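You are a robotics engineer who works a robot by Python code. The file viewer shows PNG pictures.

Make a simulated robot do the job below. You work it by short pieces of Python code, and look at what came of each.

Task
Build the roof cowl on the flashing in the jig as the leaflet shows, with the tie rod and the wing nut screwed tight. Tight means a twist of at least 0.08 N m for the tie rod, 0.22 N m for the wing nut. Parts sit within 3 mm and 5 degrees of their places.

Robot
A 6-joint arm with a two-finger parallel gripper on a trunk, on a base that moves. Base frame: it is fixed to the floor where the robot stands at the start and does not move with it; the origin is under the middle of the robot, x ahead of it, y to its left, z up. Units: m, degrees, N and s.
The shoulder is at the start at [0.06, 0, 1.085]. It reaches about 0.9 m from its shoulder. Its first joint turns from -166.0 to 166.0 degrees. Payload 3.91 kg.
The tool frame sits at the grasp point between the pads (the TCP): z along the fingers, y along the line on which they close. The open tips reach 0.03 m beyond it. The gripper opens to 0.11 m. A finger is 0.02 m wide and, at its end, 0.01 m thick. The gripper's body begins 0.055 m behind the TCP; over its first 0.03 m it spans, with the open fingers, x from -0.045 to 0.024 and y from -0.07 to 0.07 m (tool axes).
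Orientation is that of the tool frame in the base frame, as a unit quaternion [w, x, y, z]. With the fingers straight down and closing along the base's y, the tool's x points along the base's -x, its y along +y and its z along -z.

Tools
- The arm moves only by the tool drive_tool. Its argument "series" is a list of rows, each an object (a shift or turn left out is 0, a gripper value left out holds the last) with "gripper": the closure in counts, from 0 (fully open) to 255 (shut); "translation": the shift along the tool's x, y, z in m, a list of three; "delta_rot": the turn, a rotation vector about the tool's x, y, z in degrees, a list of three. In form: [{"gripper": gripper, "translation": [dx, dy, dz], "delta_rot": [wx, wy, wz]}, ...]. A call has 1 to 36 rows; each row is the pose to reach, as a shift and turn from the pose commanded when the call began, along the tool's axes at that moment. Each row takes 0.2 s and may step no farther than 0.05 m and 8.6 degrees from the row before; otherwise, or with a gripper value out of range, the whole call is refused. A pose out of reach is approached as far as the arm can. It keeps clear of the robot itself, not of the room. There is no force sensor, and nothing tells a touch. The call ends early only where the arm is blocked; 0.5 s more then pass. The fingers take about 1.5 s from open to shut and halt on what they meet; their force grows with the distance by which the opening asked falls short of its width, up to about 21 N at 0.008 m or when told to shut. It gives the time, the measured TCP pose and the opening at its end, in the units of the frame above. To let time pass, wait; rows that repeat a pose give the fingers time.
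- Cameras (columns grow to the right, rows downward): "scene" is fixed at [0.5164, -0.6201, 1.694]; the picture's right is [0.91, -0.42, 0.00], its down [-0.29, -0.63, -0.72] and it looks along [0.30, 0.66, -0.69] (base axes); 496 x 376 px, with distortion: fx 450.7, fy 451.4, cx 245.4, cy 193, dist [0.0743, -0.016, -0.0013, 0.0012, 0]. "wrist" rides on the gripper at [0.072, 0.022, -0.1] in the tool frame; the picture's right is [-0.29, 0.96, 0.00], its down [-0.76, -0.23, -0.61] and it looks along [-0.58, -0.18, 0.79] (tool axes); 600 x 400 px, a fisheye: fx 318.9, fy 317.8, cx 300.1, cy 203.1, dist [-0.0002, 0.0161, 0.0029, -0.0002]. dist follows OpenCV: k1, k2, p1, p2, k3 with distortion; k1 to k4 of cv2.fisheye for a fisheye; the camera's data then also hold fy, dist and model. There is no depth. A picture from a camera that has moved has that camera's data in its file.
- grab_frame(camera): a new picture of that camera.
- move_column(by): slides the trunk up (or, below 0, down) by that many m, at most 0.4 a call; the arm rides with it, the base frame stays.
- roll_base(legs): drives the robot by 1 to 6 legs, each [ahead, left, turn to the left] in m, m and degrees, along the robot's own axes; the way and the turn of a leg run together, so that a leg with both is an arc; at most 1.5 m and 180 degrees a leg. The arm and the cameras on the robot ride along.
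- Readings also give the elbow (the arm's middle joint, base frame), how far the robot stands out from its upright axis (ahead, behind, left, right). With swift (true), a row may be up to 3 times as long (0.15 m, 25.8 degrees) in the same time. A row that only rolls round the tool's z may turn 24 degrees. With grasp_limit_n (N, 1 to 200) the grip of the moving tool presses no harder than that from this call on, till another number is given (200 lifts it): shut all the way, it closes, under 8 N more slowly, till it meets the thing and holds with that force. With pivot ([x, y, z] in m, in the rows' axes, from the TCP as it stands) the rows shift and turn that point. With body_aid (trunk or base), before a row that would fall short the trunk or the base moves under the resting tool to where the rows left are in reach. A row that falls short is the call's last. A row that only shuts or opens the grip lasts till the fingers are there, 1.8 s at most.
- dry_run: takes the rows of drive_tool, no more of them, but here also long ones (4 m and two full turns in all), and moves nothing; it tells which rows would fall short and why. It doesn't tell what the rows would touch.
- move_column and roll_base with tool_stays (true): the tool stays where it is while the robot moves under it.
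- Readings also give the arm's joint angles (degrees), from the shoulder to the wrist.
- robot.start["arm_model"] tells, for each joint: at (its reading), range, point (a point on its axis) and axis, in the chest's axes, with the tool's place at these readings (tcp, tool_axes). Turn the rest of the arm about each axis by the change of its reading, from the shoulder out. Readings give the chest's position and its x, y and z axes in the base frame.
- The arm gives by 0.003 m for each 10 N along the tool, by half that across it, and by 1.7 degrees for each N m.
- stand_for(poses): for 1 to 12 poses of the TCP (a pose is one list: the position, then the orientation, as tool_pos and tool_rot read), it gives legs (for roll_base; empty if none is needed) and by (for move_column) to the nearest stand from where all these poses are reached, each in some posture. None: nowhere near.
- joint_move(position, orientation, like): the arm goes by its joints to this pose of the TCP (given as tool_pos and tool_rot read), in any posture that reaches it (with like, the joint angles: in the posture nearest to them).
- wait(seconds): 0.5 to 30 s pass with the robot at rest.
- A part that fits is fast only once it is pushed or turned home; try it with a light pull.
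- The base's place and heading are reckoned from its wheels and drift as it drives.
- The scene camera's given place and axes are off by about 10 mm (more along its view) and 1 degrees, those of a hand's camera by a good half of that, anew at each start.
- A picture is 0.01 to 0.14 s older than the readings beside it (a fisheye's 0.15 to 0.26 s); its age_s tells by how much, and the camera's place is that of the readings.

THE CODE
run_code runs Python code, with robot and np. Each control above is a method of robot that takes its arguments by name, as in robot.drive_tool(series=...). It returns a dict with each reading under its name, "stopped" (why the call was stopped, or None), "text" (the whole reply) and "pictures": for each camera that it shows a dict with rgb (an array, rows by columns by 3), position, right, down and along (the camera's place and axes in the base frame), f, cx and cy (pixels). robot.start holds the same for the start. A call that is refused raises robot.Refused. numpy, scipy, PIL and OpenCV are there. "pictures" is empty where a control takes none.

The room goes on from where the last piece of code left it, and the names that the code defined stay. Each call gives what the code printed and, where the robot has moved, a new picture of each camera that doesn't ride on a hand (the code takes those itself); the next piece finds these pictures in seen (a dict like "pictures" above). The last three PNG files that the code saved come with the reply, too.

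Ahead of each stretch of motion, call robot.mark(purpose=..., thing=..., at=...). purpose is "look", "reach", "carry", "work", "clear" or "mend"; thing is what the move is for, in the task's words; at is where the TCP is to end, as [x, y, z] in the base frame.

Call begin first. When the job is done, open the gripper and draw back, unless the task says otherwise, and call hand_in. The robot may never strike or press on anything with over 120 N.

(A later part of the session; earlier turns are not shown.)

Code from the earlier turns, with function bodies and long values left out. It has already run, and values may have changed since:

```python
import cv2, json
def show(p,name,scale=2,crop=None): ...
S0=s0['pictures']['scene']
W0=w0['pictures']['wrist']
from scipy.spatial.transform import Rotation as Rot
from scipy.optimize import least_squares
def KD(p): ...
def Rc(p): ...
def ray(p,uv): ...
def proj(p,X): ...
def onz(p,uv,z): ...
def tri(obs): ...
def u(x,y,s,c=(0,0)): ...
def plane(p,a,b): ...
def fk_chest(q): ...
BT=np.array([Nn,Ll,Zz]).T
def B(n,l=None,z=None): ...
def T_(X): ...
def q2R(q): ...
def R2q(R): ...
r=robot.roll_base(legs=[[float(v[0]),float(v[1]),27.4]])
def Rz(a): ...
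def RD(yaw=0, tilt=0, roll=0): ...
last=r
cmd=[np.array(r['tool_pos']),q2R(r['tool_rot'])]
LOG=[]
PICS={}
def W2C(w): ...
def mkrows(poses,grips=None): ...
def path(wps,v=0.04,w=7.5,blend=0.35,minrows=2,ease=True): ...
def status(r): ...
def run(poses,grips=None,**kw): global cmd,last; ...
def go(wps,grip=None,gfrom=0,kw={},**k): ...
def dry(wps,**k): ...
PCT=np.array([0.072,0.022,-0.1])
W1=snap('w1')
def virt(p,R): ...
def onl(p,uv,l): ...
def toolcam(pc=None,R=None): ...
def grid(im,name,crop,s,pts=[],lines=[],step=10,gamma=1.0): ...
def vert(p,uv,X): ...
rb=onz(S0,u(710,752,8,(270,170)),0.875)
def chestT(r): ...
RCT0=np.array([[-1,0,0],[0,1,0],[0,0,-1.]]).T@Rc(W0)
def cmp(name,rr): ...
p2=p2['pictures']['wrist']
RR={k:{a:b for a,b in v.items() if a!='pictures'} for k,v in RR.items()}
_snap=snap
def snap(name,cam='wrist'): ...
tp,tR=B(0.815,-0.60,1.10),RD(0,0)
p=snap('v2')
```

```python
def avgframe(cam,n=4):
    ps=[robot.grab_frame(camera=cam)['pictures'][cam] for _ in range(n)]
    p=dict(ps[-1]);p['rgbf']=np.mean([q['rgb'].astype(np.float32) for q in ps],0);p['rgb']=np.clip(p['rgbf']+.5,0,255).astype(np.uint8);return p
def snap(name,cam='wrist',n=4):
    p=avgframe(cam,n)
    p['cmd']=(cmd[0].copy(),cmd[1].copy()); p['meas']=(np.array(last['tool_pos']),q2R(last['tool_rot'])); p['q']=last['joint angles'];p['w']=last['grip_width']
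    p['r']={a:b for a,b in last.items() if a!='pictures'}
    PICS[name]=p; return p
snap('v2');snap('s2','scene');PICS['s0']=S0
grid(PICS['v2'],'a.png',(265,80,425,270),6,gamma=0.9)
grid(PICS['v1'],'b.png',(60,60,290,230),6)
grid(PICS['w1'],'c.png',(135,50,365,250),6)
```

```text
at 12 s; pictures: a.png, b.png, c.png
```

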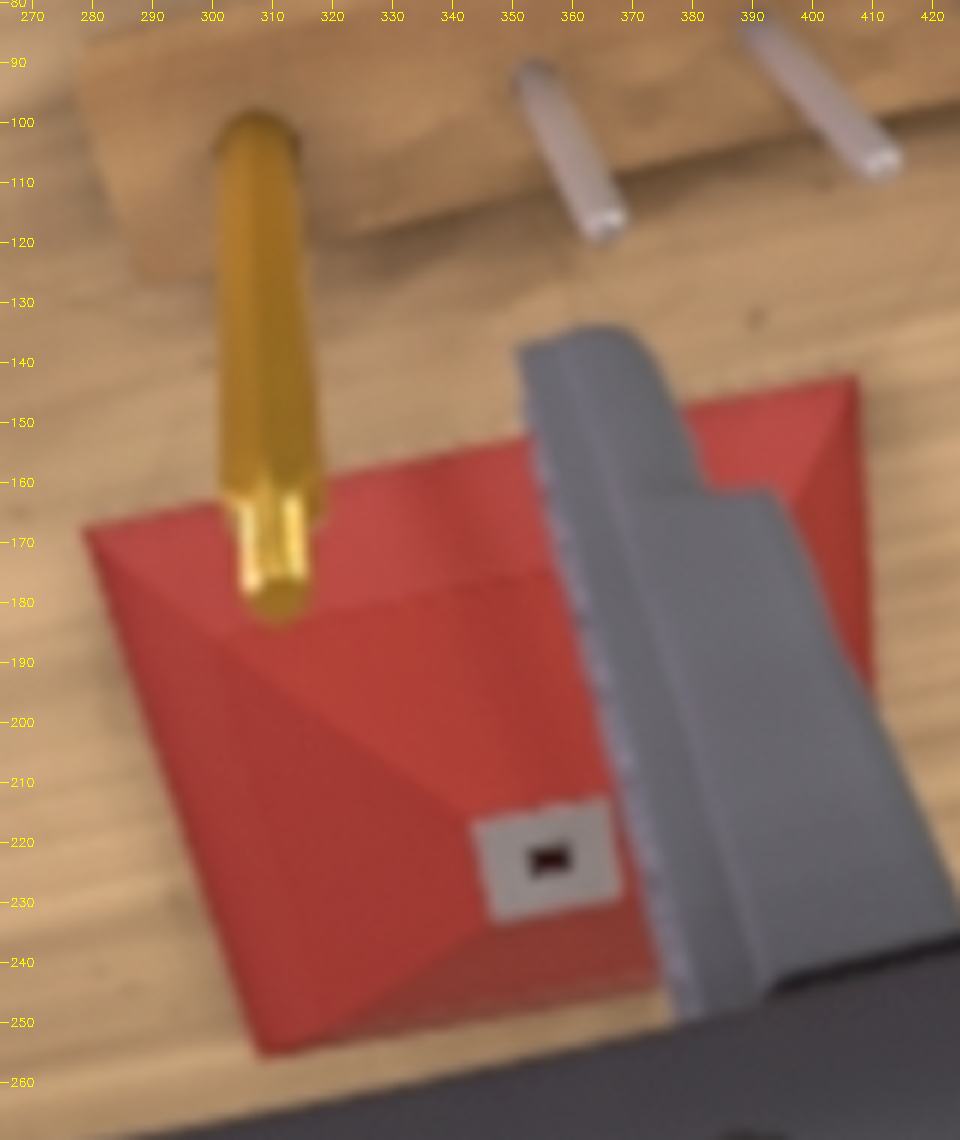

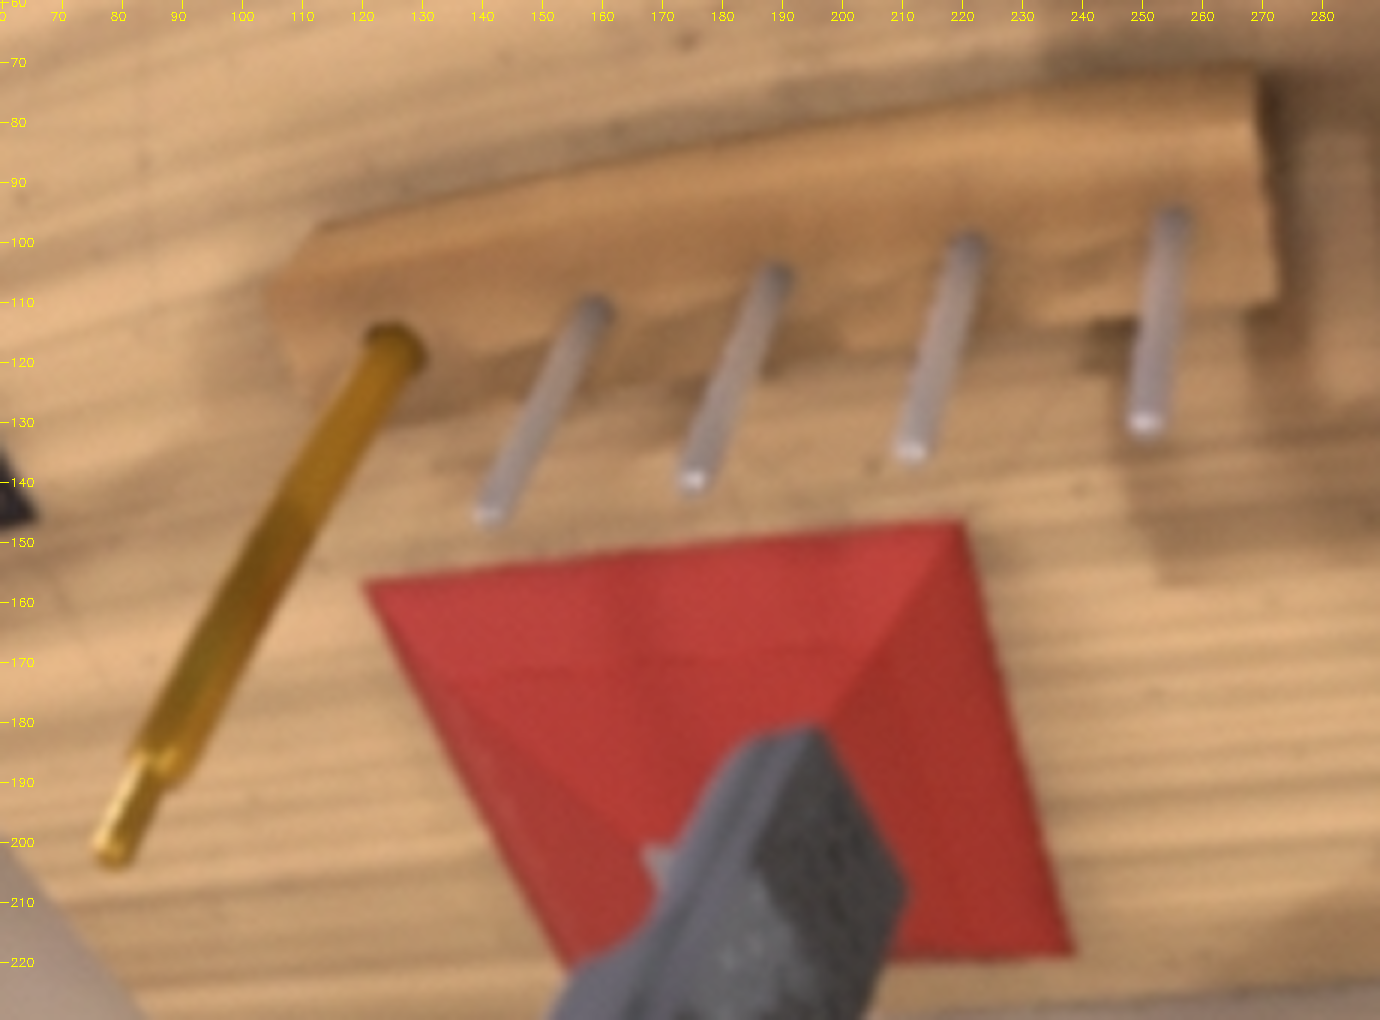

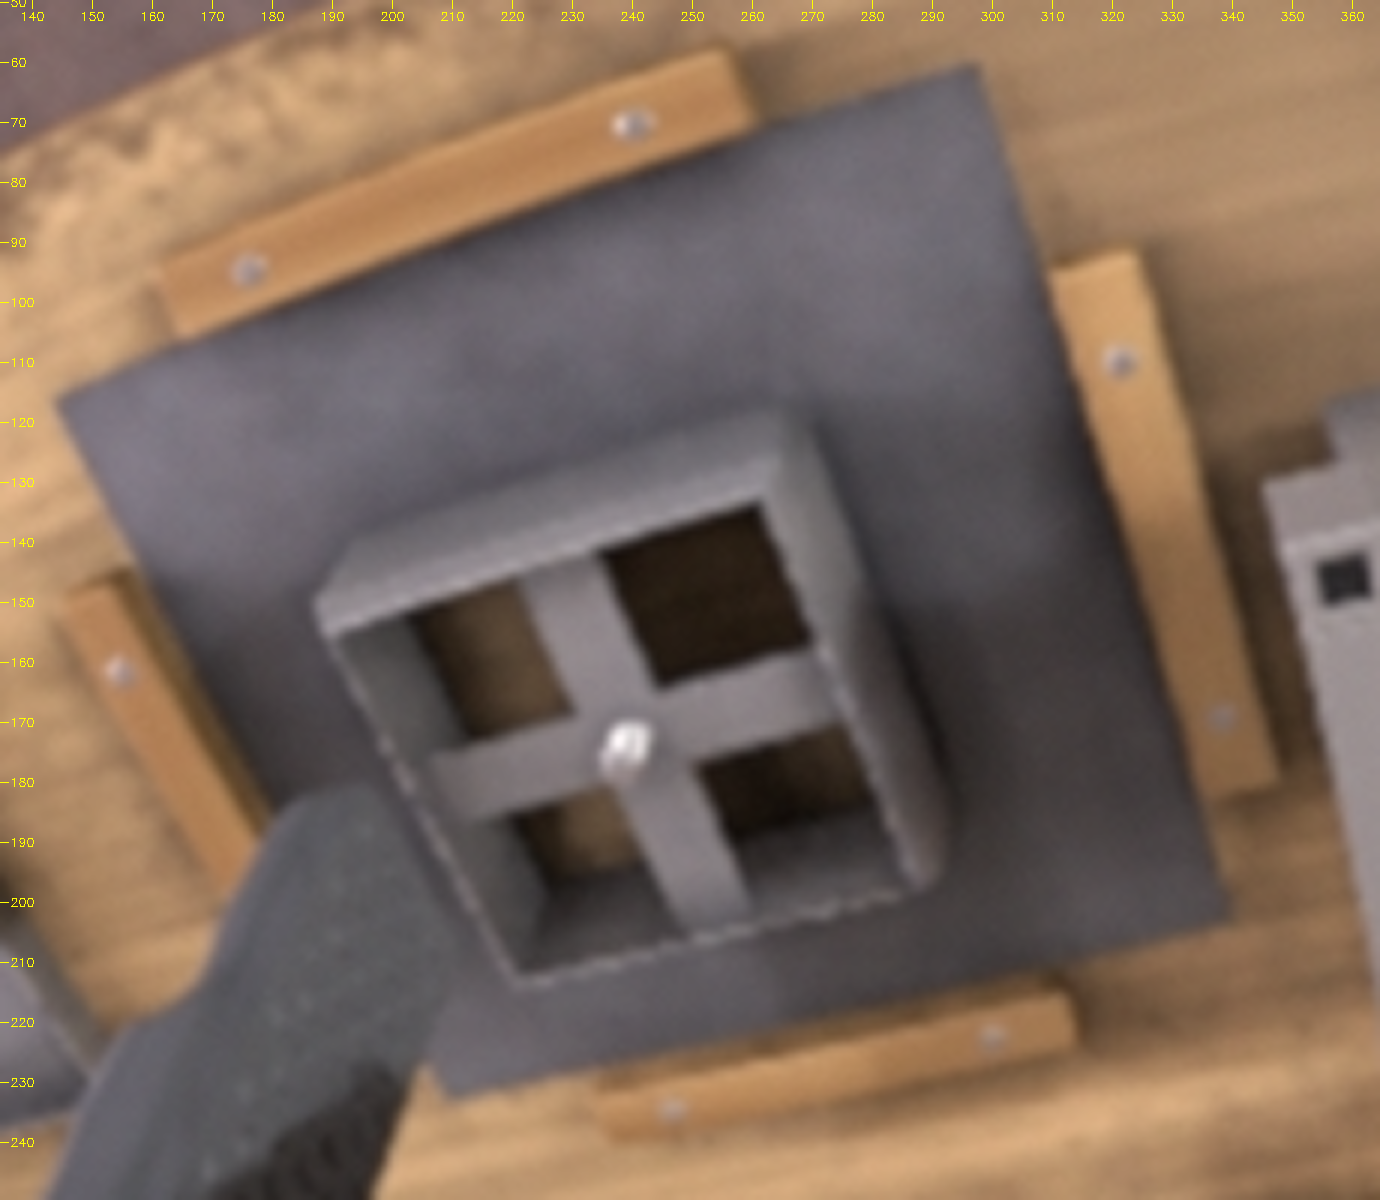

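```python
def gray(p): return (p['rgbf'] if 'rgbf' in p else p['rgb'].astype(np.float32)).mean(2)
def dark(p,uv,r=4.5,ch=None):
    g=gray(p) if ch is None else (p['rgbf'] if 'rgbf' in p else p['rgb'].astype(np.float32))[...,ch]
    uv=np.array(uv,float);Y,X=np.mgrid[:g.shape[0],:g.shape[1]]
    for _ in range(4):
        m=(X-uv[0])**2+(Y-uv[1])**2<=r*r;v=g[m];th=v.min()+0.6*(np.percentile(v,85)-v.min())
        w=np.clip(th-v,0,0.8*(th-v.min()));uv=np.array([X[m]@w,Y[m]@w])/w.sum()
    return uv
def avgpose(p):
    Rcam=Rc(p)@RCT0.T;pcam=p['position']-Rcam@PCT
    F=chestT(p['r'])@fk_chest(p['q'])
    P=np.mean([p['meas'][0],pcam,F[:3,3]],0);R=Rot.from_matrix([p['meas'][1],Rcam,F[:3,:3]]).mean().as_matrix()
    return P,R
OB={}
def ob(view,name,uv,sig=0.5): OB[(view,name)]=(np.array(uv,float),sig)
def obd(view,name,uv,r=4.5,sig=0.3): ob(view,name,dark(PICS[view],uv,r),sig)
for v,d in dict(v1=dict(LA=(646,134),LB=(844,133),LC=(815,288),LD=(648,296),TD=(540,10)),v2=dict(LA=(1072,58),LD=(1065,243),LC=(1190,222),CH=(713,446)),
  leaf=dict(LC=(213,175),LD=(66,186),LB=(178,23)),w1=dict(TA=(718,292),TB=(952,243),TD=(753,474))).items():
    for k,q in d.items(): obd(v,k,u(*q,2),5.5 if k[0]=='T' or k in('LA','LB') else 4.5)
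for k,q in dict(LB=(458,318),LC=(683,143),LD=(957,290),LA=(737,482),TB=(128,707),TC=(403,483),TD=(703,666),TA=(436,915)).items(): obd('s0',k,u(*q,8,(160,150)),2.6)
obd('s0','CH',u(930,335,8,(270,170)),3)
for k,q in dict(CB=(512,437),CC=(792,156),CD=(1292,405),CA=(1030,739),P1=(185,264),P2=(313,332),P3=(443,403),P4=(583,473),RT=(825,350),J5=(118,798),J6=(348,946),RH=(710,745),H1=(167,433),H2=(288,503),H3=(415,574),H4=(547,649)).items(): ob('s0',k,u(*q,8,(270,170)),0.6)
for k,q in dict(FB=(621,962),FC=(785,789),FD=(1001,925),J2=(671,1014),J1=(765,1083),J3=(662,888),J4=(729,821),J8=(909,1071),J7=(975,984),G1=(1242,999),G2=(1302,892),G3=(1429,959),G4=(1377,1074),ST=(816,913),NUT=(519,508),LFR=(652,545),LTR=(751,240),LTL=(425,102)).items(): ob('s0',k,u(*q,3),0.6)
for k,q in dict(FA=(143.7,116.3),FB=(297.7,60),FC=(339.8,202.5),FD=(209.5,233.2),J1=(176.2,94.8),J2=(240.2,70.3),J3=(321.5,110),J4=(338.6,169.2),J5=(300.3,222.7),J6=(246.8,234.5),J8=(154.6,161.3),ST=(238.2,177)).items(): ob('w1',k,q)
for k,q in dict(CA=(119.8,156.4),CB=(220.3,146.3),CC=(239,219),P1=(250.6,130.7),P2=(211.6,135),P3=(175.3,140),P4=(141.3,145.8),RT=(78.3,201.8),RH=(125.3,118.2),H1=(255.3,96.5),H2=(221,101),H3=(189,106),H4=(159,111.7),K1=(239.6,141)).items(): ob('v1',k,q,0.6)
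for k,q in dict(J5=(390,38),J6=(272,65),FD=(199,69),G1=(72,188),G4=(8,214),G3=(70,310),G2=(132,292),NUT=(1042,152),LFR=(888,187)).items(): ob('v1',k,u(*q,2),0.7)
for k,q in dict(CA=(278.2,167.5),CB=(407.8,142),CD=(308,256.5),RT=(311,179.8),RH=(307.5,105),P4=(365.6,116.5),P3=(411.4,106.5),H4=(353.8,93.2),K1=(390.6,132.6)).items(): ob('v2',k,q,0.6)
for k,q in dict(G1=(336,180),G4=(235,229),G3=(307,355),G2=(404,321),P1=(988,183),P2=(908,195),FD=(540,14)).items(): ob('v2',k,u(*q,2),0.7)
for k,q in dict(NUT=(1199-668,799-775),LFR=(1199-869,799-738),LTL=(1199-325,799-305),CC=(1199-1158,799-501)).items():
    if k!='LTL': ob('leaf',k,u(*q,2),0.8)
FOB=[((412.2,123.3),(1,1,0.1099)),((416.5,159),(-1,1,0.1099)),((196,180.3),(1,-1,0.1099)),((210.8,208.5),(-1,-1,0.1099)),((350.6,137.2),(1,1,0.0499))]
HE=np.zeros(6);SC=np.zeros(6);DV={};LM={};FG=np.array([0.0095,0.03,0.0])
def setcam(p,pos,M):
    q=dict(p);q.update(position=pos,right=M[:,0],down=M[:,1],along=M[:,2]);return q
def he(h): return PCT+h[:3],Rot.from_rotvec(h[3:]).as_matrix()@RCT0
def toolpose(v,dv=None):
    p=PICS[v]
    if 'avg' not in p: p['avg']=avgpose(p)
    dv=DV.get(v,np.zeros(6)) if dv is None else dv
    return p['avg'][0]+dv[:3],Rot.from_rotvec(dv[3:]).as_matrix()@p['avg'][1]
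def cam(v,h=None,sc=None,dv=None):
    p=PICS[v]
    if p['model']!='fisheye':
        sc=SC if sc is None else sc
        return setcam(p,S0['position']+sc[:3],Rot.from_rotvec(sc[3:]).as_matrix()@Rc(S0))
    pc,M=he(HE if h is None else h);P,R=toolpose(v,dv)
    return setcam(p,P+R@pc,R@M)
def tcam(h=None): return setcam(W1,*he(HE if h is None else h))
from scipy.sparse import lil_matrix
def BA(extra=None,sp=0.0006,sr=0.08,verbose=True):
    global HE,SC,FG
    from collections import Counter
    cnt=Counter(n for v,n in OB);names=sorted(n for n in cnt if cnt[n]>1);ix={n:i for i,n in enumerate(names)}
    views=sorted({v for v,n in OB});wv=[v for v in views if PICS[v]['model']=='fisheye']
    cs={v:cam(v) for v in views}
    for n in names:
        if n not in LM: LM[n]=T_(tri([(cs[v],OB[(v,m)][0]) for v,m in OB if m==n])[0])
    per={v:[n for vv,n in OB if vv==v and n in ix] for v in views}
    U={v:np.array([OB[(v,n)][0] for n in per[v]]) for v in views};Sg={v:np.array([OB[(v,n)][1] for n in per[v]]) for v in views}
    x0=np.r_[HE,SC,FG,np.concatenate([DV.get(v,np.zeros(6)) for v in wv]),np.concatenate([LM[n] for n in names])]
    o=15+6*len(wv)
    def f(x,det=False):
        X=x[o:].reshape(-1,3);XB=X@BT.T;res=[];D={}
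        for v in views:
            if not per[v]: continue
            dv=x[15+6*wv.index(v):21+6*wv.index(v)] if v in wv else None
            e=proj(cam(v,x[:6],x[6:12],dv),XB[[ix[n] for n in per[v]]])-U[v];D[v]=e
            res.append((e/Sg[v][:,None]).ravel())
        fg=x[12:15];e=proj(tcam(x[:6]),[[a*fg[0],b*(w/2+fg[2]),fg[1]] for _,(a,b,w) in FOB])-np.array([q for q,_ in FOB]);D['f']=e
        res+=[e.ravel()/0.5,(fg-[0.0095,0.03,0])/[0.001,0.001,0.0005],x[:3]/0.005,x[3:6]/0.01,x[6:9]/0.03,x[9:12]/0.03,(x[15:o].reshape(-1,6)/([sp]*3+[np.radians(sr)]*3)).ravel()]
        if extra: res.append(extra({n:X[i] for n,i in ix.items()}))
        return D if det else np.concatenate(res)
    s=least_squares(f,x0,loss='soft_l1',f_scale=2,x_scale=0.001,max_nfev=40)
    x=s.x;HE,SC,FG=x[:6],x[6:12],x[12:15]
    for i,v in enumerate(wv): DV[v]=x[15+6*i:21+6*i]
    for n,i in ix.items(): LM[n]=x[o+3*i:o+3*i+3]
    C=np.sqrt(np.diag(np.linalg.inv(s.jac.T@s.jac)))
    if verbose:
        print('HE mm',HE[:3]*1e3,'deg',np.degrees(HE[3:]),'+-',C[:3]*1e3,np.degrees(C[3:6]));print('SC',SC[:3]*1e3,np.degrees(SC[3:]),'FG',FG)
        D=f(x,True)
        for v in views:
            if not per[v]: continue
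            print(v,'rms',np.sqrt((D[v]**2).mean()).round(2),(np.round(T_(DV[v][:3])*1e3,1),np.round(np.degrees(T_(DV[v][3:])),2)) if v in wv else '',[(n,e.round(1)) for n,e in zip(per[v],D[v]) if np.abs(e).max()>1.2])
        print('fing',D['f'].round(1).tolist())
    return {n:C[o+3*i:o+3*i+3] for n,i in ix.items()}
def level(L):
    out=[]
    for g in (['LA','LB','LC','LD'],['TA','TB','TD'],['CA','CB','CC','CD'],['FB','FC','FD'],['J1','J2','J3','J4','J5','J6','J8'],['P1','P2','P3','P4'],['H1','H2','H3','H4','RH']):
        z=np.array([L[n][2] for n in g if n in L]);out+=list((z-z.mean())/0.0003)
    return np.array(out)
sd=BA(level)
for n in sorted(LM): print(n,LM[n],(sd[n]*1e3).round(1))
```

```text
HE mm [ 3.581   0.2614 -3.7747] deg [0.2679 0.6776 0.125 ] +- [0.7013 0.465  1.2333] [0.1225 0.1923 0.0999]
SC [-3.5868 -2.8612 -9.2971] [ 0.142  -1.0253 -0.4948] FG [0.0097 0.0297 0.0004]
leaf rms 0.35 (array([-0.3, -0.1, -0.2]), array([ 0.02,  0.03, -0.01])) []
s0 rms 0.32  [('LFR', array([-1.4,  0.6]))]
v1 rms 2.2 (array([-0.3,  0.7,  0.4]), array([ 0.01,  0.06, -0.  ])) [('K1', array([ -0.6, -16.4]))]
v2 rms 0.38 (array([ 0. , -0.5, -0.4]), array([-0.04, -0.03, -0.  ])) [('K1', array([0.6, 2. ]))]
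w1 rms 0.15 (array([ 0.5, -0.2,  0.2]), array([ 0.02, -0.04, -0.02])) []
fing [[-0.0, -0.2], [0.1, -0.7], [-0.5, 0.0], [0.8, 0.3], [-0.2, 0.5]]
CA [ 0.945  -0.6737  0.8216] [1.9 1.3 2.3]
CB [ 0.9558 -0.4909  0.8216] [1.9 1.1 2.3]
CC [ 1.1369 -0.5018  0.8216] [2.9 1.6 2.3]
CD [ 1.1287 -0.6835  0.8216] [3.  1.6 2.3]
CH [ 1.0427 -0.5872  0.8607] [3.9 1.1 4.1]
FB [ 0.5406 -0.4124  0.8181] [1.1 0.8 2.1]
FC [ 0.7392 -0.4157  0.8182] [1.7 0.9 2.1]
FD [ 0.7375 -0.615   0.8182] [1.4 1.  2.1]
G1 [ 0.7897 -0.7745  0.8186] [1.7 1.5 2.6]
G2 [ 0.9018 -0.7754  0.8187] [2.1 1.7 2.8]
G3 [ 0.9036 -0.8655  0.818 ] [2.1 1.9 2.7]
G4 [ 0.7907 -0.8646  0.8194] [1.8 1.8 2.6]
H1 [ 0.8601 -0.4165  0.8526] [1.7 1.  2. ]
H2 [ 0.8595 -0.462   0.8526] [1.7 1.  2. ]
H3 [ 0.8591 -0.5069  0.8526] [1.7 1.1 2. ]
H4 [ 0.8588 -0.5516  0.8526] [1.5 0.9 2. ]
J1 [ 0.5283 -0.5524  0.8293] [1.1 1.  2. ]
J2 [ 0.5291 -0.4723  0.8292] [1.1 0.8 2. ]
J3 [ 0.6004 -0.4035  0.8293] [1.1 0.8 2. ]
J4 [ 0.6805 -0.4043  0.8292] [1.4 0.9 2. ]
J5 [ 0.7491 -0.4751  0.8292] [1.5 0.9 2. ]
J6 [ 0.7475 -0.5554  0.8293] [1.5 1.  2. ]
J8 [ 0.5957 -0.6234  0.8293] [1.2 1.2 2. ]
K1 [ 1.0147 -0.4872  0.6754] [4.6 1.7 5.9]
LA [ 0.8103 -0.3323  0.8907] [1.2 0.7 1.6]
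LB [ 0.8138 -0.2166  0.8907] [1.3 0.8 1.6]
LC [ 0.9291 -0.2201  0.8908] [1.6 0.9 1.6]
LD [ 0.9257 -0.3357  0.8907] [1.5 0.9 1.6]
LFR [ 0.8878 -0.1465  0.8259] [2.2 1.2 2.7]
NUT [ 0.8495 -0.0162  0.8318] [2.2 1.5 3. ]
P1 [ 0.8598 -0.4169  0.9294] [1.3 0.8 1.7]
P2 [ 0.8585 -0.4618  0.9294] [1.3 0.8 1.7]
P3 [ 0.8583 -0.5061  0.9294] [1.3 0.8 1.7]
P4 [ 0.8579 -0.5513  0.9294] [1.3 0.8 1.7]
RH [ 0.8581 -0.6066  0.8526] [1.5 1.  2. ]
RT [ 0.8583 -0.6064  1.0133] [1.3 0.8 1.9]
ST [ 0.6386 -0.5148  0.858 ] [1.5 1.  2.7]
TA [ 0.6145 -0.3767  0.9075] [0.9 0.6 1.8]
TB [ 0.6176 -0.2604  0.9075] [1.  0.9 1.8]
TD [ 0.7307 -0.3798  0.9075] [1.1 0.6 1.8]
at 12 s; pictures: none, as the robot has not moved
```

```python
del OB[('v1','K1')],OB[('v2','K1')];LM.pop('K1')
sd=BA(level,verbose=False);print(HE*1e3,LM['RT'],LM['RH'],LM['ST'])
def err(v):
    P,R=toolpose(v);c=PICS[v]['cmd'];return T_(P-c[0]),np.degrees(T_(Rot.from_matrix(R@c[1].T).as_rotvec()))
for v in ('w1','leaf','v1','v2'): print(v,err(v)[0]*1e3,err(v)[1])
e=err('v2')[0]
tgt=np.array([LM['RT'][0],LM['RT'][1],0.975])
robot.mark(purpose='reach',thing='tie rod',at=list(B(tgt)))
wp=[(B(tgt[0]-e[0],tgt[1]-e[1],1.065),RD(0)),(B(tgt-e),RD(0))]
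dry(wp)
go(wp,grip=W2C(0.03),v=0.025)
p=snap('v3');print(err('v3'));c=cam('v3')
grid(p,'w.png',(0,0,600,400),2,proj(c,[B(LM[n]) for n in LM]),step=50)
```

```text
[ 3.5908  0.3169 -3.8365  4.9235 11.9126  2.308 ] [ 0.8582 -0.6064  1.0135] [ 0.858  -0.6066  0.8527] [ 0.6386 -0.5148  0.8581]
w1 [ 0.0291 -1.4132  0.6812] [-0.0166 -0.0064 -0.0146]
leaf [-1.0488 -1.5424  0.7319] [-0.1008 -0.1191 -0.2342]
v1 [ 1.6627 -3.2839  1.2321] [-0.1233  0.1394 -0.0516]
v2 [-0.3015  0.9382  1.5261] [ 0.1518 -0.0307  0.03  ]
would fall short: row 2 (row 2: joint 3 at its end (1 is at the shoulder); short by 0.005 m and 0.0 degrees; another posture of the arm reaches the last pose; with body_aid the robot looks for a place from which the rows are in reach)
t 13.1 stopped None tcp(nlz) [ 0.8487 -0.6045  1.0706] err mm [-9.8  2.8 97.1] rot err [-0.17 -0.2   0.01] w 0.0298 q [19.3, 72.7, 0.0, 2.9, -0.2, 104.2, -19.9] chest z 1.086
(array([-0.0096,  0.0028,  0.0969]), array([-0.1976, -0.0789,  0.0287]))
at 13 s; pictures: scene, w.png
```

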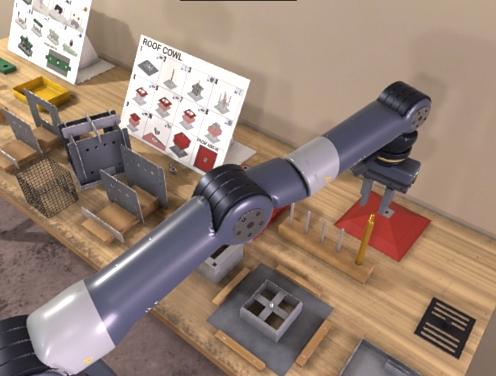

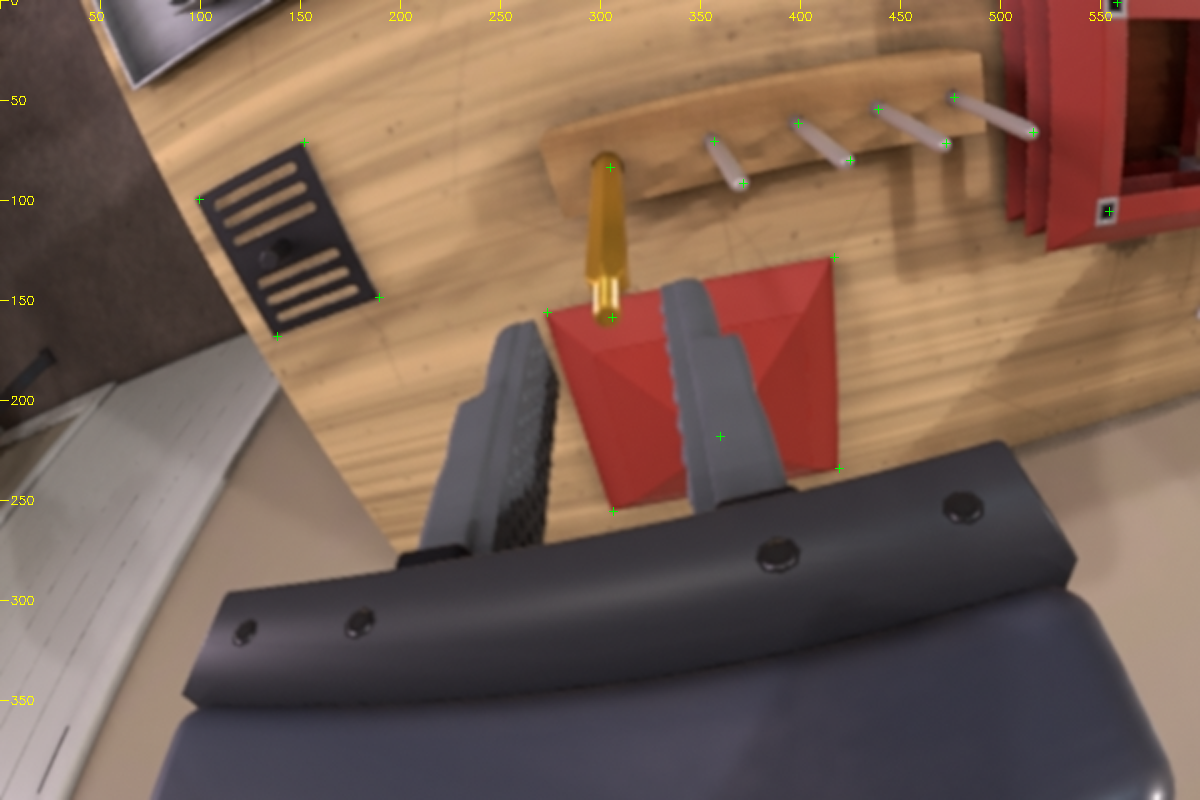

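```python
print(last['text'])
snap('s3','scene');sc=cam('s3')
cb=T_(np.array(last['chest position']));print(cb)
def circ(c,r,z,n=60): return np.array([B(c[0]+r*np.cos(a),c[1]+r*np.sin(a),z) for a in np.linspace(-1.6,1.8,n)])
L=[proj(sc,circ(cb,0.296,z)) for z in (0.0,0.3,0.6)]+[proj(sc,circ(cb+[0.06,0,0],0.07,0.92))]
grid(PICS['s3'],'a.png',(0,226,200,376),6,lines=L,gamma=0.6)
grid(S0,'b.png',(0,226,200,376),3,gamma=0.6)
for q in [u(80,135,6,(40,210)),u(1185,985,6,(40,210))]: print(T_(onz(sc,q,0.816)))
for q in [u(30,300,2),u(660,8,2)]: print(T_(onz(cam('w1'),q,0.816)))
print(T_(onz(cam('v2'),u(178,160,2),0.816)),T_(onz(cam('v2'),u(385,505,2),0.816)),'wall',T_(onz(cam('v2'),u(1100,422,2),0.816)),T_(onz(cam('v1'),u(190,476,2),0.816)),T_(onz(cam('v1'),u(500,458,2),0.816)))
```

```text
t: 13.1
tool_pos: [1.0317, -0.1461, 1.0706]
tool_rot: [0.002, -0.237, 0.972, -0.001]
grip_width: 0.0298
joint angles: [19.3, 72.7, 0.0, 2.9, -0.2, 104.2, -19.9]
elbow: [0.6982, -0.1908, 1.2231]
out of reach, approached as far as the arm can: row 3 (row 3: joint 3 at its end (1 is at the shoulder); short by 0.008 m and 0.0 degrees)
joints allow a turn about the tool's z of: [190.0, -150.0]
trunk travel left (down, up): [-0.525, 0.065]
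robot x, y, heading: [0.3101, -0.2631, 26.6]
stands out: [0.745, 0.296, 0.296, 0.296]
chest position: [0.3121, -0.2603, 1.086]
chest axes: [[0.8918, 0.4524, -0.0014], [-0.4524, 0.8918, 0.0001], [0.0013, 0.0005, 1.0]]
[ 0.1573 -0.3747  1.086 ]
[0.4948 0.0586 0.816 ]
[ 0.4915 -0.5373  0.816 ]
[ 0.4844 -0.8787  0.816 ]
[ 0.491 -0.362  0.816]
[ 0.7251 -0.8845  0.816 ] [ 1.0686 -0.8854  0.816 ] wall [ 1.1756 -0.2027  0.816 ] [ 1.1699 -0.8806  0.816 ] [ 1.1789 -0.4886  0.816 ]
at 13 s; pictures: a.png, b.png
```

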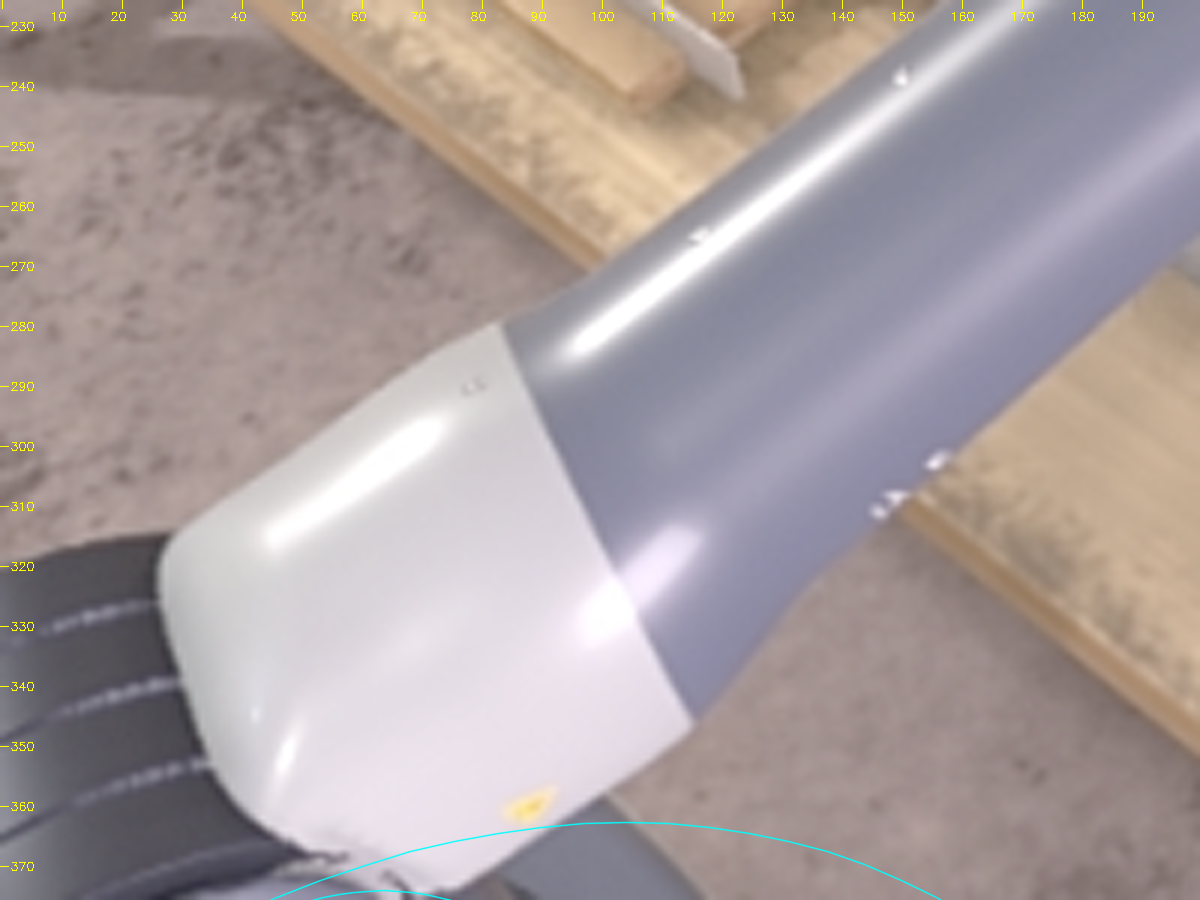

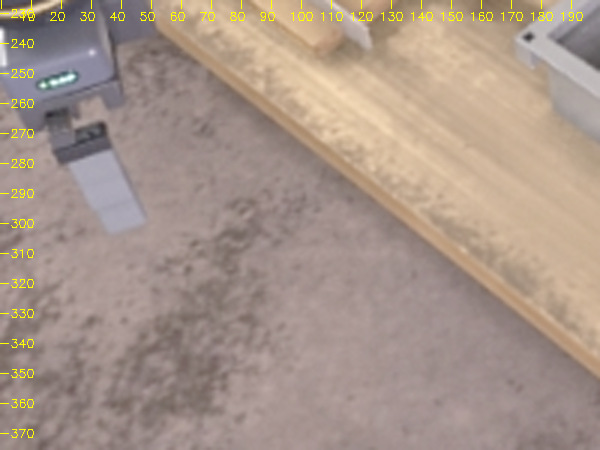

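```python
for q in [(101,358),(118,376),(70,338),(85,345)]:
    print([T_(onz(sc,q,z)).round(3) for z in (0.70,0.78,0.88)])
def reach(sh,p,tilt=0):
    return np.linalg.norm(np.array(p)+[0,0,0.205]-sh)
for bn,bl,bz in [(0.25,-0.37,1.086),(0.24,-0.38,1.086),(0.26,-0.37,1.086)]:
    sh=np.array([bn+0.06,bl,bz])
    print({k:round(reach(sh,p),3) for k,p in dict(rodup=(0.858,-0.606,1.07),nut=(0.85,-0.016,0.95),mesh=(0.56,0.15,1.0),asm=(0.639,-0.515,0.95),louv=(0.87,-0.276,1.0)).items()})
```

```text
[array([ 0.375, -0.237,  0.7  ]), array([ 0.359, -0.282,  0.78 ]), array([ 0.338, -0.338,  0.88 ])]
[array([ 0.371, -0.299,  0.7  ]), array([ 0.355, -0.339,  0.78 ]), array([ 0.334, -0.389,  0.88 ])]
[array([ 0.364, -0.141,  0.7  ]), array([ 0.348, -0.194,  0.78 ]), array([ 0.328, -0.26 ,  0.88 ])]
[array([ 0.374, -0.183,  0.7  ]), array([ 0.357, -0.232,  0.78 ]), array([ 0.336, -0.294,  0.88 ])]
{'rodup': np.float64(0.626), 'nut': np.float64(0.649), 'mesh': np.float64(0.589), 'asm': np.float64(0.366), 'louv': np.float64(0.58)}
{'rodup': np.float64(0.631), 'nut': np.float64(0.663), 'mesh': np.float64(0.602), 'asm': np.float64(0.371), 'louv': np.float64(0.592)}
{'rodup': np.float64(0.617), 'nut': np.float64(0.641), 'mesh': np.float64(0.585), 'asm': np.float64(0.357), 'louv': np.float64(0.571)}
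at 13 s; pictures: none, as the robot has not moved
```

```python
for v,p in PICS.items(): p['ep']=0
EP=0;EPT={}
_snap2=snap
def snap(name,cam='wrist',n=4):
    p=_snap2(name,cam,n);p['ep']=EP;return p
robot.mark(purpose='reach',thing='tie rod',at=list(B(tgt)))
last=robot.roll_base(legs=[[0.09,0.0,0.0]],tool_stays=True);print(last['text'])
EP=1
p=snap('v4');P,R=avgpose(p);cmd=[P,R];p['cmd']=(P,R);print(T_(P))
c=cam('v4')
grid(p,'w.png',(0,0,600,400),2,proj(c,[B(LM[n]) for n in LM]),step=50)
```

```text
t: 15.5
tool_pos: [1.032, -0.1434, 1.0708]
tool_rot: [0.001, -0.237, 0.971, -0.002]
grip_width: 0.0298
joint angles: [22.2, 49.4, 0.0, 47.1, -0.1, 83.2, -22.7]
elbow: [0.7018, -0.1712, 1.3455]
trunk travel left (down, up): [-0.525, 0.065]
robot x, y, heading: [0.3895, -0.2206, 27.0]
stands out: [0.655, 0.296, 0.296, 0.296]
chest position: [0.3918, -0.2201, 1.0847]
chest axes: [[0.891, 0.4539, -0.001], [-0.4539, 0.891, 0.0001], [0.0009, 0.0004, 1.0]]
[ 0.8497 -0.6026  1.0705]
at 16 s; pictures: scene, w.png
```

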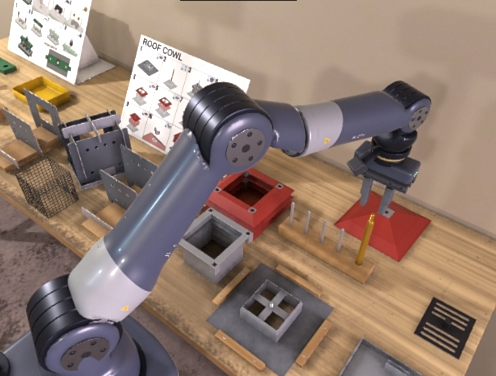

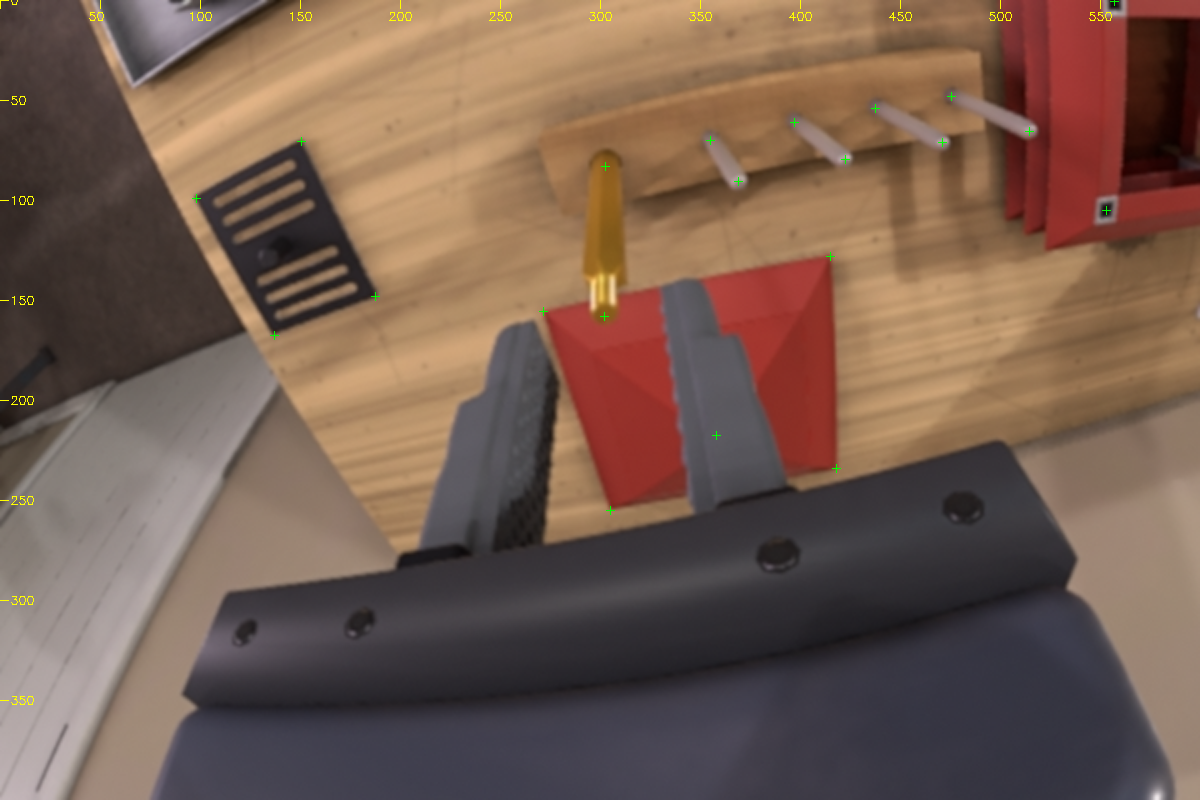

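```python
def F32(p): return p['rgbf'] if 'rgbf' in p else p['rgb'].astype(np.float32)
def toolpose(v,dv=None,ept=None):
    p=PICS[v]
    if 'avg' not in p: p['avg']=avgpose(p)
    dv=DV.get(v,np.zeros(6)) if dv is None else dv
    P,R=p['avg'][0]+dv[:3],Rot.from_rotvec(dv[3:]).as_matrix()@p['avg'][1]
    if p['ep']!=EP:
        e=(EPT if ept is None else ept).get(p['ep'],np.zeros(3));c=B(0.7,-0.45,0);M=Rz(np.degrees(e[2]))
        P=c+M@(P-c)+[e[0],e[1],0];R=M@R
    return P,R
def cam(v,h=None,sc=None,dv=None,ept=None):
    p=PICS[v]
    if p['model']!='fisheye':
        sc=SC if sc is None else sc
        return setcam(p,S0['position']+sc[:3],Rot.from_rotvec(sc[3:]).as_matrix()@Rc(S0))
    pc,M=he(HE if h is None else h);P,R=toolpose(v,dv,ept)
    return setcam(p,P+R@pc,R@M)
def match(vn,vr,uvr,z,h=6,S=6,cn=None,cr=None):
    cn=cn or cam(vn);cr=cr or cam(vr)
    X=onz(cr,uvr,z);c=proj(cn,X);H,W=cn['rgb'].shape[:2]
    if not(h+2<c[0]<W-h-3 and h+2<c[1]<H-h-3) or (X-cn['position'])@cn['along']<0: return None
    g=np.stack(np.meshgrid(np.arange(-h,h+1),np.arange(-h,h+1)),-1).reshape(-1,2)+c
    m=proj(cr,onz(cn,g,z)).reshape(2*h+1,2*h+1,2).astype(np.float32)
    if m.min()<0 or m[...,0].max()>cr['rgb'].shape[1]-1 or m[...,1].max()>cr['rgb'].shape[0]-1: return None
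    T=cv2.remap(F32(cr),m[...,0],m[...,1],cv2.INTER_CUBIC)
    c2=c.copy()
    for it,s in enumerate((S,1,1)):
        I=cv2.getRectSubPix(F32(cn),(2*(h+s)+1,)*2,(float(c2[0]),float(c2[1])))
        C=cv2.matchTemplate(I,T,cv2.TM_CCOEFF_NORMED);j,i=np.unravel_index(C.argmax(),C.shape)
        if it==0:
            if min(i,j)==0 or max(i,j)==2*s: return None
            c2=c2+[i-s,j-s];continue
        gr=np.array([C[1,2]-C[1,0],C[2,1]-C[0,1]])/2;xy=(C[2,2]+C[0,0]-C[0,2]-C[2,0])/4
        Hs=np.array([[C[1,2]+C[1,0]-2*C[1,1],xy],[xy,C[2,1]+C[0,1]-2*C[1,1]]]);ev=np.linalg.eigvalsh(-Hs)
        if ev[0]<=0.004: return None
        c2=c2+np.clip(-np.linalg.solve(Hs,gr),-1,1)
    return c2,C[1,1],ev[0],c2-c
DEAD=set();NOTRACK={'P1','P2','P3','P4','RT','RH','H1','H2','H3','H4','ST','NUT','LTL','LTR'}
def track(vn,names=None,S=6,thr=0.9,verbose=True):
    cn=cam(vn);out={};CS={}
    for n in (names or list(LM)):
        if n in DEAD or n in NOTRACK or (vn,n) in OB: continue
        refs=[v for v,m in OB if m==n and v!=vn and PICS[v]['model']=='fisheye']
        if not refs: continue
        X=B(LM[n])
        for v in refs:
            if v not in CS: CS[v]=cam(v)
        un=lambda c:(c['position']-X)/np.linalg.norm(c['position']-X)
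        vr=max(refs,key=lambda v:un(CS[v])@un(cn))
        m=match(vn,vr,OB[(vr,n)][0],LM[n][2],S=S,cn=cn,cr=CS[vr])
        if m and m[1]>thr: out[n]=m
    if len(out)>=4:
        med=np.median([m[3] for m in out.values()],0);out={n:m for n,m in out.items() if np.linalg.norm(m[3]-med)<2.5}
    for n,m in out.items(): ob(vn,n,m[0],0.35 if m[2]>0.03 else 0.6)
    if verbose: print(vn,'tracked',len(out),[n for n in out if n[0]!='k'],np.median([m[3] for m in out.values()],0) if out else '')
    return out
ZT=0.816;KC=0
def seed(v,others,maxn=25):
    global KC
    c=cam(v);f=F32(c);g=cv2.GaussianBlur(f.mean(2),(0,0),1.0)
    hsv=cv2.cvtColor(f/255,cv2.COLOR_RGB2HSV);wood=(hsv[...,0]>20)&(hsv[...,0]<42)&(hsv[...,1]>0.22)&(hsv[...,1]<0.50)
    mask=cv2.erode(wood.astype(np.uint8),np.ones((17,17),np.uint8))
    for (vv,n),(q,_) in OB.items():
        if vv==v: cv2.circle(mask,(int(q[0]),int(q[1])),12,0,-1)
    pts=cv2.goodFeaturesToTrack(g,maxn*3,0.01,14,mask=mask,blockSize=5);k=0
    if pts is None: return
    CS={o:cam(o) for o in others}
    for q in pts.reshape(-1,2):
        ms={o:match(o,v,q,ZT,S=4,cn=CS[o],cr=c) for o in others};ms={o:m for o,m in ms.items() if m and m[1]>0.85 and m[2]>0.015 and np.linalg.norm(m[3])<3}
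        if ms:
            n='k%d'%KC;KC+=1;k+=1;ob(v,n,q,0.4);LM[n]=T_(onz(c,q,ZT))
            for o,m in ms.items(): ob(o,n,m[0],0.4)
            if k>=maxn: break
    print('seeded',v,k)
GROUPS=[['LA','LB','LC','LD'],['TA','TB','TD'],['CA','CB','CC','CD'],['FA','FB','FC','FD'],['J1','J2','J3','J4','J5','J6','J8'],['P1','P2','P3','P4'],['H1','H2','H3','H4','RH']]
def BA(sp=0.0006,sr=0.07,verbose=1,show_=()):
    global HE,SC,FG,ZT
    from collections import Counter
    cnt=Counter(n for v,n in OB);names=sorted(n for n in cnt if cnt[n]>1 and (len({v for v,m in OB if m==n})>1));ix={n:i for i,n in enumerate(names)}
    views=sorted({v for v,n in OB if n in ix});wv=[v for v in views if PICS[v]['model']=='fisheye']
    cs={v:cam(v) for v in views}
    for n in names:
        if n not in LM: LM[n]=T_(tri([(cs[v],OB[(v,m)][0]) for v,m in OB if m==n])[0])
    per={v:[n for vv,n in OB if vv==v and n in ix] for v in views};I={v:np.array([ix[n] for n in per[v]]) for v in views}
    U={v:np.array([OB[(v,n)][0] for n in per[v]]) for v in views};Sg={v:np.array([OB[(v,n)][1] for n in per[v]]) for v in views}
    eps=sorted({PICS[v]['ep'] for v in wv}-{EP});o0=16+3*len(eps);o=o0+6*len(wv)
    x=np.r_[HE,SC,FG,ZT,np.ravel([EPT.get(e,np.zeros(3)) for e in eps]),np.concatenate([DV.get(v,np.zeros(6)) for v in wv]),np.concatenate([LM[n] for n in names])]
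    def vres(x,v,dX=0):
        dv=x[o0+6*wv.index(v):o0+6*wv.index(v)+6] if v in wv else None
        c=cam(v,x[:6],x[6:12],dv,{e:x[16+3*i:19+3*i] for i,e in enumerate(eps)})
        return ((proj(c,(x[o:].reshape(-1,3)[I[v]]+dX)@BT.T)-U[v])/Sg[v][:,None]).ravel()
    def fres(x):
        fg=x[12:15];return (proj(tcam(x[:6]),[[a*fg[0],b*(w/2+fg[2]),fg[1]] for _,(a,b,w) in FOB])-np.array([q for q,_ in FOB])).ravel()/0.5
    N=len(x);A=np.zeros((0,N));pw=np.r_[[1/0.005]*3,[100]*3,[30]*6,1000,1000,2000,0,[100,100,100]*len(eps),([1/sp]*3+[1/np.radians(sr)]*3)*len(wv),[1.]*(N-o)]
    xp=np.zeros(N);xp[12:15]=[0.0095,0.03,0];xp[o:]=x[o:];rows=[]
    for g in GROUPS:
        ii=[o+3*ix[n]+2 for n in g if n in ix]
        for i in ii: a=np.zeros(N);a[ii]-=1/len(ii);a[i]+=1;rows.append(a/0.0003)
    nl=len(rows)
    for n in names:
        if n[0]=='k': a=np.zeros(N);a[o+3*ix[n]+2]=1;a[15]=-1;rows.append(a/0.0003)
    A=np.array(rows);h=1e-6
    for it in range(6):
        H=np.diag(pw**2);g=pw**2*(x-xp);ra=A@x;wa=1/(1+(ra/3)**2);H+=(A.T*wa)@A;g+=A.T@(wa*ra);D={}
        for v in views+['f']:
            fn=(lambda y:fres(y)) if v=='f' else (lambda y:vres(y,v));r0=fn(x);D[v]=r0
            if v=='f': cols=list(range(6))+[12,13,14]
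            elif v in wv: cols=list(range(6))+list(range(o0+6*wv.index(v),o0+6*wv.index(v)+6))+([16+3*eps.index(PICS[v]['ep'])+k for k in range(3)] if PICS[v]['ep']!=EP else [])
            else: cols=list(range(6,12))
            J=np.zeros((len(r0),N))
            for c in cols: y=x.copy();y[c]+=h;J[:,c]=(fn(y)-r0)/h
            if v!='f':
                for k in range(3): J[np.arange(len(r0)),o+3*np.repeat(I[v],2)+k]=(vres(x,v,np.eye(3)[k]*h)-r0)/h
            w=np.repeat(1/(1+(r0.reshape(-1,2)**2).sum(1)/9),2);nz=np.flatnonzero(np.abs(J).sum(0));Jn=J[:,nz]
            H[np.ix_(nz,nz)]+=(Jn.T*w)@Jn;g[nz]+=Jn.T@(w*r0)
        H[15,15]+=1;x=x-np.linalg.solve(H,g)
    HE,SC,FG,ZT=x[:6],x[6:12],x[12:15],x[15]
    for i,e in enumerate(eps): EPT[e]=x[16+3*i:19+3*i]
    for i,v in enumerate(wv): DV[v]=x[o0+6*i:o0+6*i+6]
    for n,i in ix.items(): LM[n]=x[o+3*i:o+3*i+3]
    C=np.sqrt(np.diag(np.linalg.inv(H)))
    if verbose:
        print('HE mm',(HE[:3]*1e3).round(2),'deg',np.degrees(HE[3:]).round(2),'+-',(C[:3]*1e3).round(2),np.degrees(C[3:6]).round(2),'ZT',round(ZT,4),round(C[15],4),'EPT',EPT,'FG',FG)
    for v in views:
        if verbose>1 or v in show_:
            e=D[v].reshape(-1,2)*Sg[v][:,None]
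            print(v,len(e),'rms',np.sqrt((e**2).mean()).round(2),(np.round(T_(DV[v][:3])*1e3,1),np.round(np.degrees(T_(DV[v][3:])),2)) if v in wv else '',[(n,q.round(1)) for n,q in zip(per[v],e) if np.abs(q).max()>1.3])
    return {n:C[o+3*i:o+3*i+3] for n,i in ix.items()}
track('v3');track('v4');track('v2');track('v1')
sd=BA()
seed('v2',['v1','v3','v4','w1']);seed('v1',['leaf','w1','v2','v4']);seed('w1',['leaf','v1','v2']);seed('v4',['v1','v3','v2'])
sd=BA(verbose=2)
print({n:LM[n] for n in('RT','RH','ST','CA','CH','FB','LA','TA')},err('v4'))
```

```text
v3 tracked 7 ['CB', 'CD', 'G1', 'G2', 'G3', 'G4', 'LD'] [-0.846   0.0105]
v4 tracked 9 ['CA', 'CB', 'CC', 'CD', 'G1', 'G2', 'G3', 'G4', 'LD'] [ 0.9345 -0.6823]
v2 tracked 0 [] 
v1 tracked 0 [] 
HE mm [ 3.57  0.39 -3.72] deg [0.29 0.68 0.18] +- [0.66 0.42 1.16] [0.11 0.17 0.09] ZT 0.816 1.0 EPT {0: array([-0.0008,  0.0008, -0.0008])} FG [0.0098 0.0297 0.0004]
seeded v2 25
seeded v1 25
seeded w1 4
seeded v4 25
HE mm [ 3.26  0.52 -3.87] deg [0.34 0.8  0.19] +- [0.56 0.31 1.14] [0.06 0.11 0.08] ZT 0.818 0.0015 EPT {0: array([-0.0003,  0.0011, -0.0009])} FG [0.0097 0.0297 0.0004]
leaf 11 rms 0.23 (array([-0.1,  0.2, -0.4]), array([ 0.07,  0.04, -0.02])) []
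s0 39 rms 0.32  [('LFR', array([-1.5,  0.6]))]
v1 87 rms 0.25 (array([-0.7,  0.6,  0.6]), array([-0.  ,  0.04,  0.01])) []
v2 78 rms 0.27 (array([-0.1, -1.2, -0.4]), array([-0.03,  0.03,  0.02])) [('k54', array([1.5, 0.6])), ('k74', array([ 1.7, -0.4]))]
v3 45 rms 0.12 (array([-0.1,  0.5,  0.1]), array([ 0.03, -0.  ,  0.  ])) []
v4 64 rms 0.14 (array([ 0. , -0. ,  0.3]), array([-0.01, -0.02,  0.  ])) []
w1 32 rms 0.38 (array([ 1. , -0.1, -0.1]), array([-0.04, -0.04, -0.03])) [('k35', array([ 2.2, -0.8]))]
{'RT': array([ 0.858 , -0.6062,  1.0134]), 'RH': array([ 0.8573, -0.6065,  0.8526]), 'ST': array([ 0.6387, -0.514 ,  0.8579]), 'CA': array([ 0.9433, -0.6738,  0.8217]), 'CH': array([ 1.0408, -0.5874,  0.8613]), 'FB': array([ 0.5407, -0.4115,  0.8184]), 'LA': array([ 0.8103, -0.3318,  0.8898]), 'TA': array([ 0.6147, -0.3758,  0.9075])} (array([ 0.    , -0.    ,  0.0003]), array([-0.0078, -0.0196,  0.0018]))
at 16 s; pictures: none, as the robot has not moved
```

```python
def run(poses,grips=None,check=True,**kw):
    global last,cmd
    assert len(poses)<=36,len(poses)
    rows=mkrows(poses,grips)
    if check:
        d=robot.dry_run(series=rows,**{k:v for k,v in kw.items() if k in ()})
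        if 'every row is in reach' not in d['text']: raise RuntimeError(d['text'])
    r=robot.drive_tool(series=rows,**kw); last=r
    cmd=[poses[-1][0].copy(),poses[-1][1].copy()]
    status(r); LOG.append((cmd,{k:v for k,v in r.items() if k!='pictures'}))
    if r['stopped'] or 'out of reach' in r['text']: print(r['text'])
    return r
def look(name,S=6,ba=True,img='w.png',**k):
    p=snap(name);track(name,S=S)
    if ba: BA(verbose=0,show_=(name,))
    e=err(name);print(name,'TCP',T_(toolpose(name)[0]),'err',(e[0]*1e3).round(1),e[1].round(2))
    if img: grid(p,img,(0,0,600,400),2,step=50)
    return p
tgt=np.array([LM['RT'][0],LM['RT'][1],0.975])
go([(B(tgt[0],tgt[1],1.045),RD(0)),(B(tgt),RD(0))],v=0.025)
p=look('v5',img=None);c=cam('v5')
ax=lambda n,l,z0,z1:np.array([B(n,l,z) for z in np.linspace(z0,z1,20)])
grid(p,'w.png',(200,40,400,300),5,proj(c,[B(LM[n]) for n in ('RT','RH')]),[proj(c,ax(*LM['RT'][:2],0.85,1.013))])
```

```text
t 17.1 stopped None tcp(nlz) [ 0.8585 -0.6061  0.9765] err mm [0.5 0.1 1.5] rot err [-0.25 -0.06  0.03] w 0.0298 q [22.2, 56.2, 0.0, 51.4, -0.2, 72.2, -22.7] chest z 1.0847
v5 tracked 51 ['CB', 'G1', 'G2', 'G3', 'G4'] [-0.6491  0.6451]
v5 51 rms 0.24 (array([-0.5,  0.6,  1.3]), array([ 0.07,  0.  , -0.02])) []
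v5 TCP [ 0.8575 -0.6062  0.9775] err [-0.4 -0.   2.5] [-0.17 -0.07  0.11]
at 17 s; pictures: scene, w.png
```

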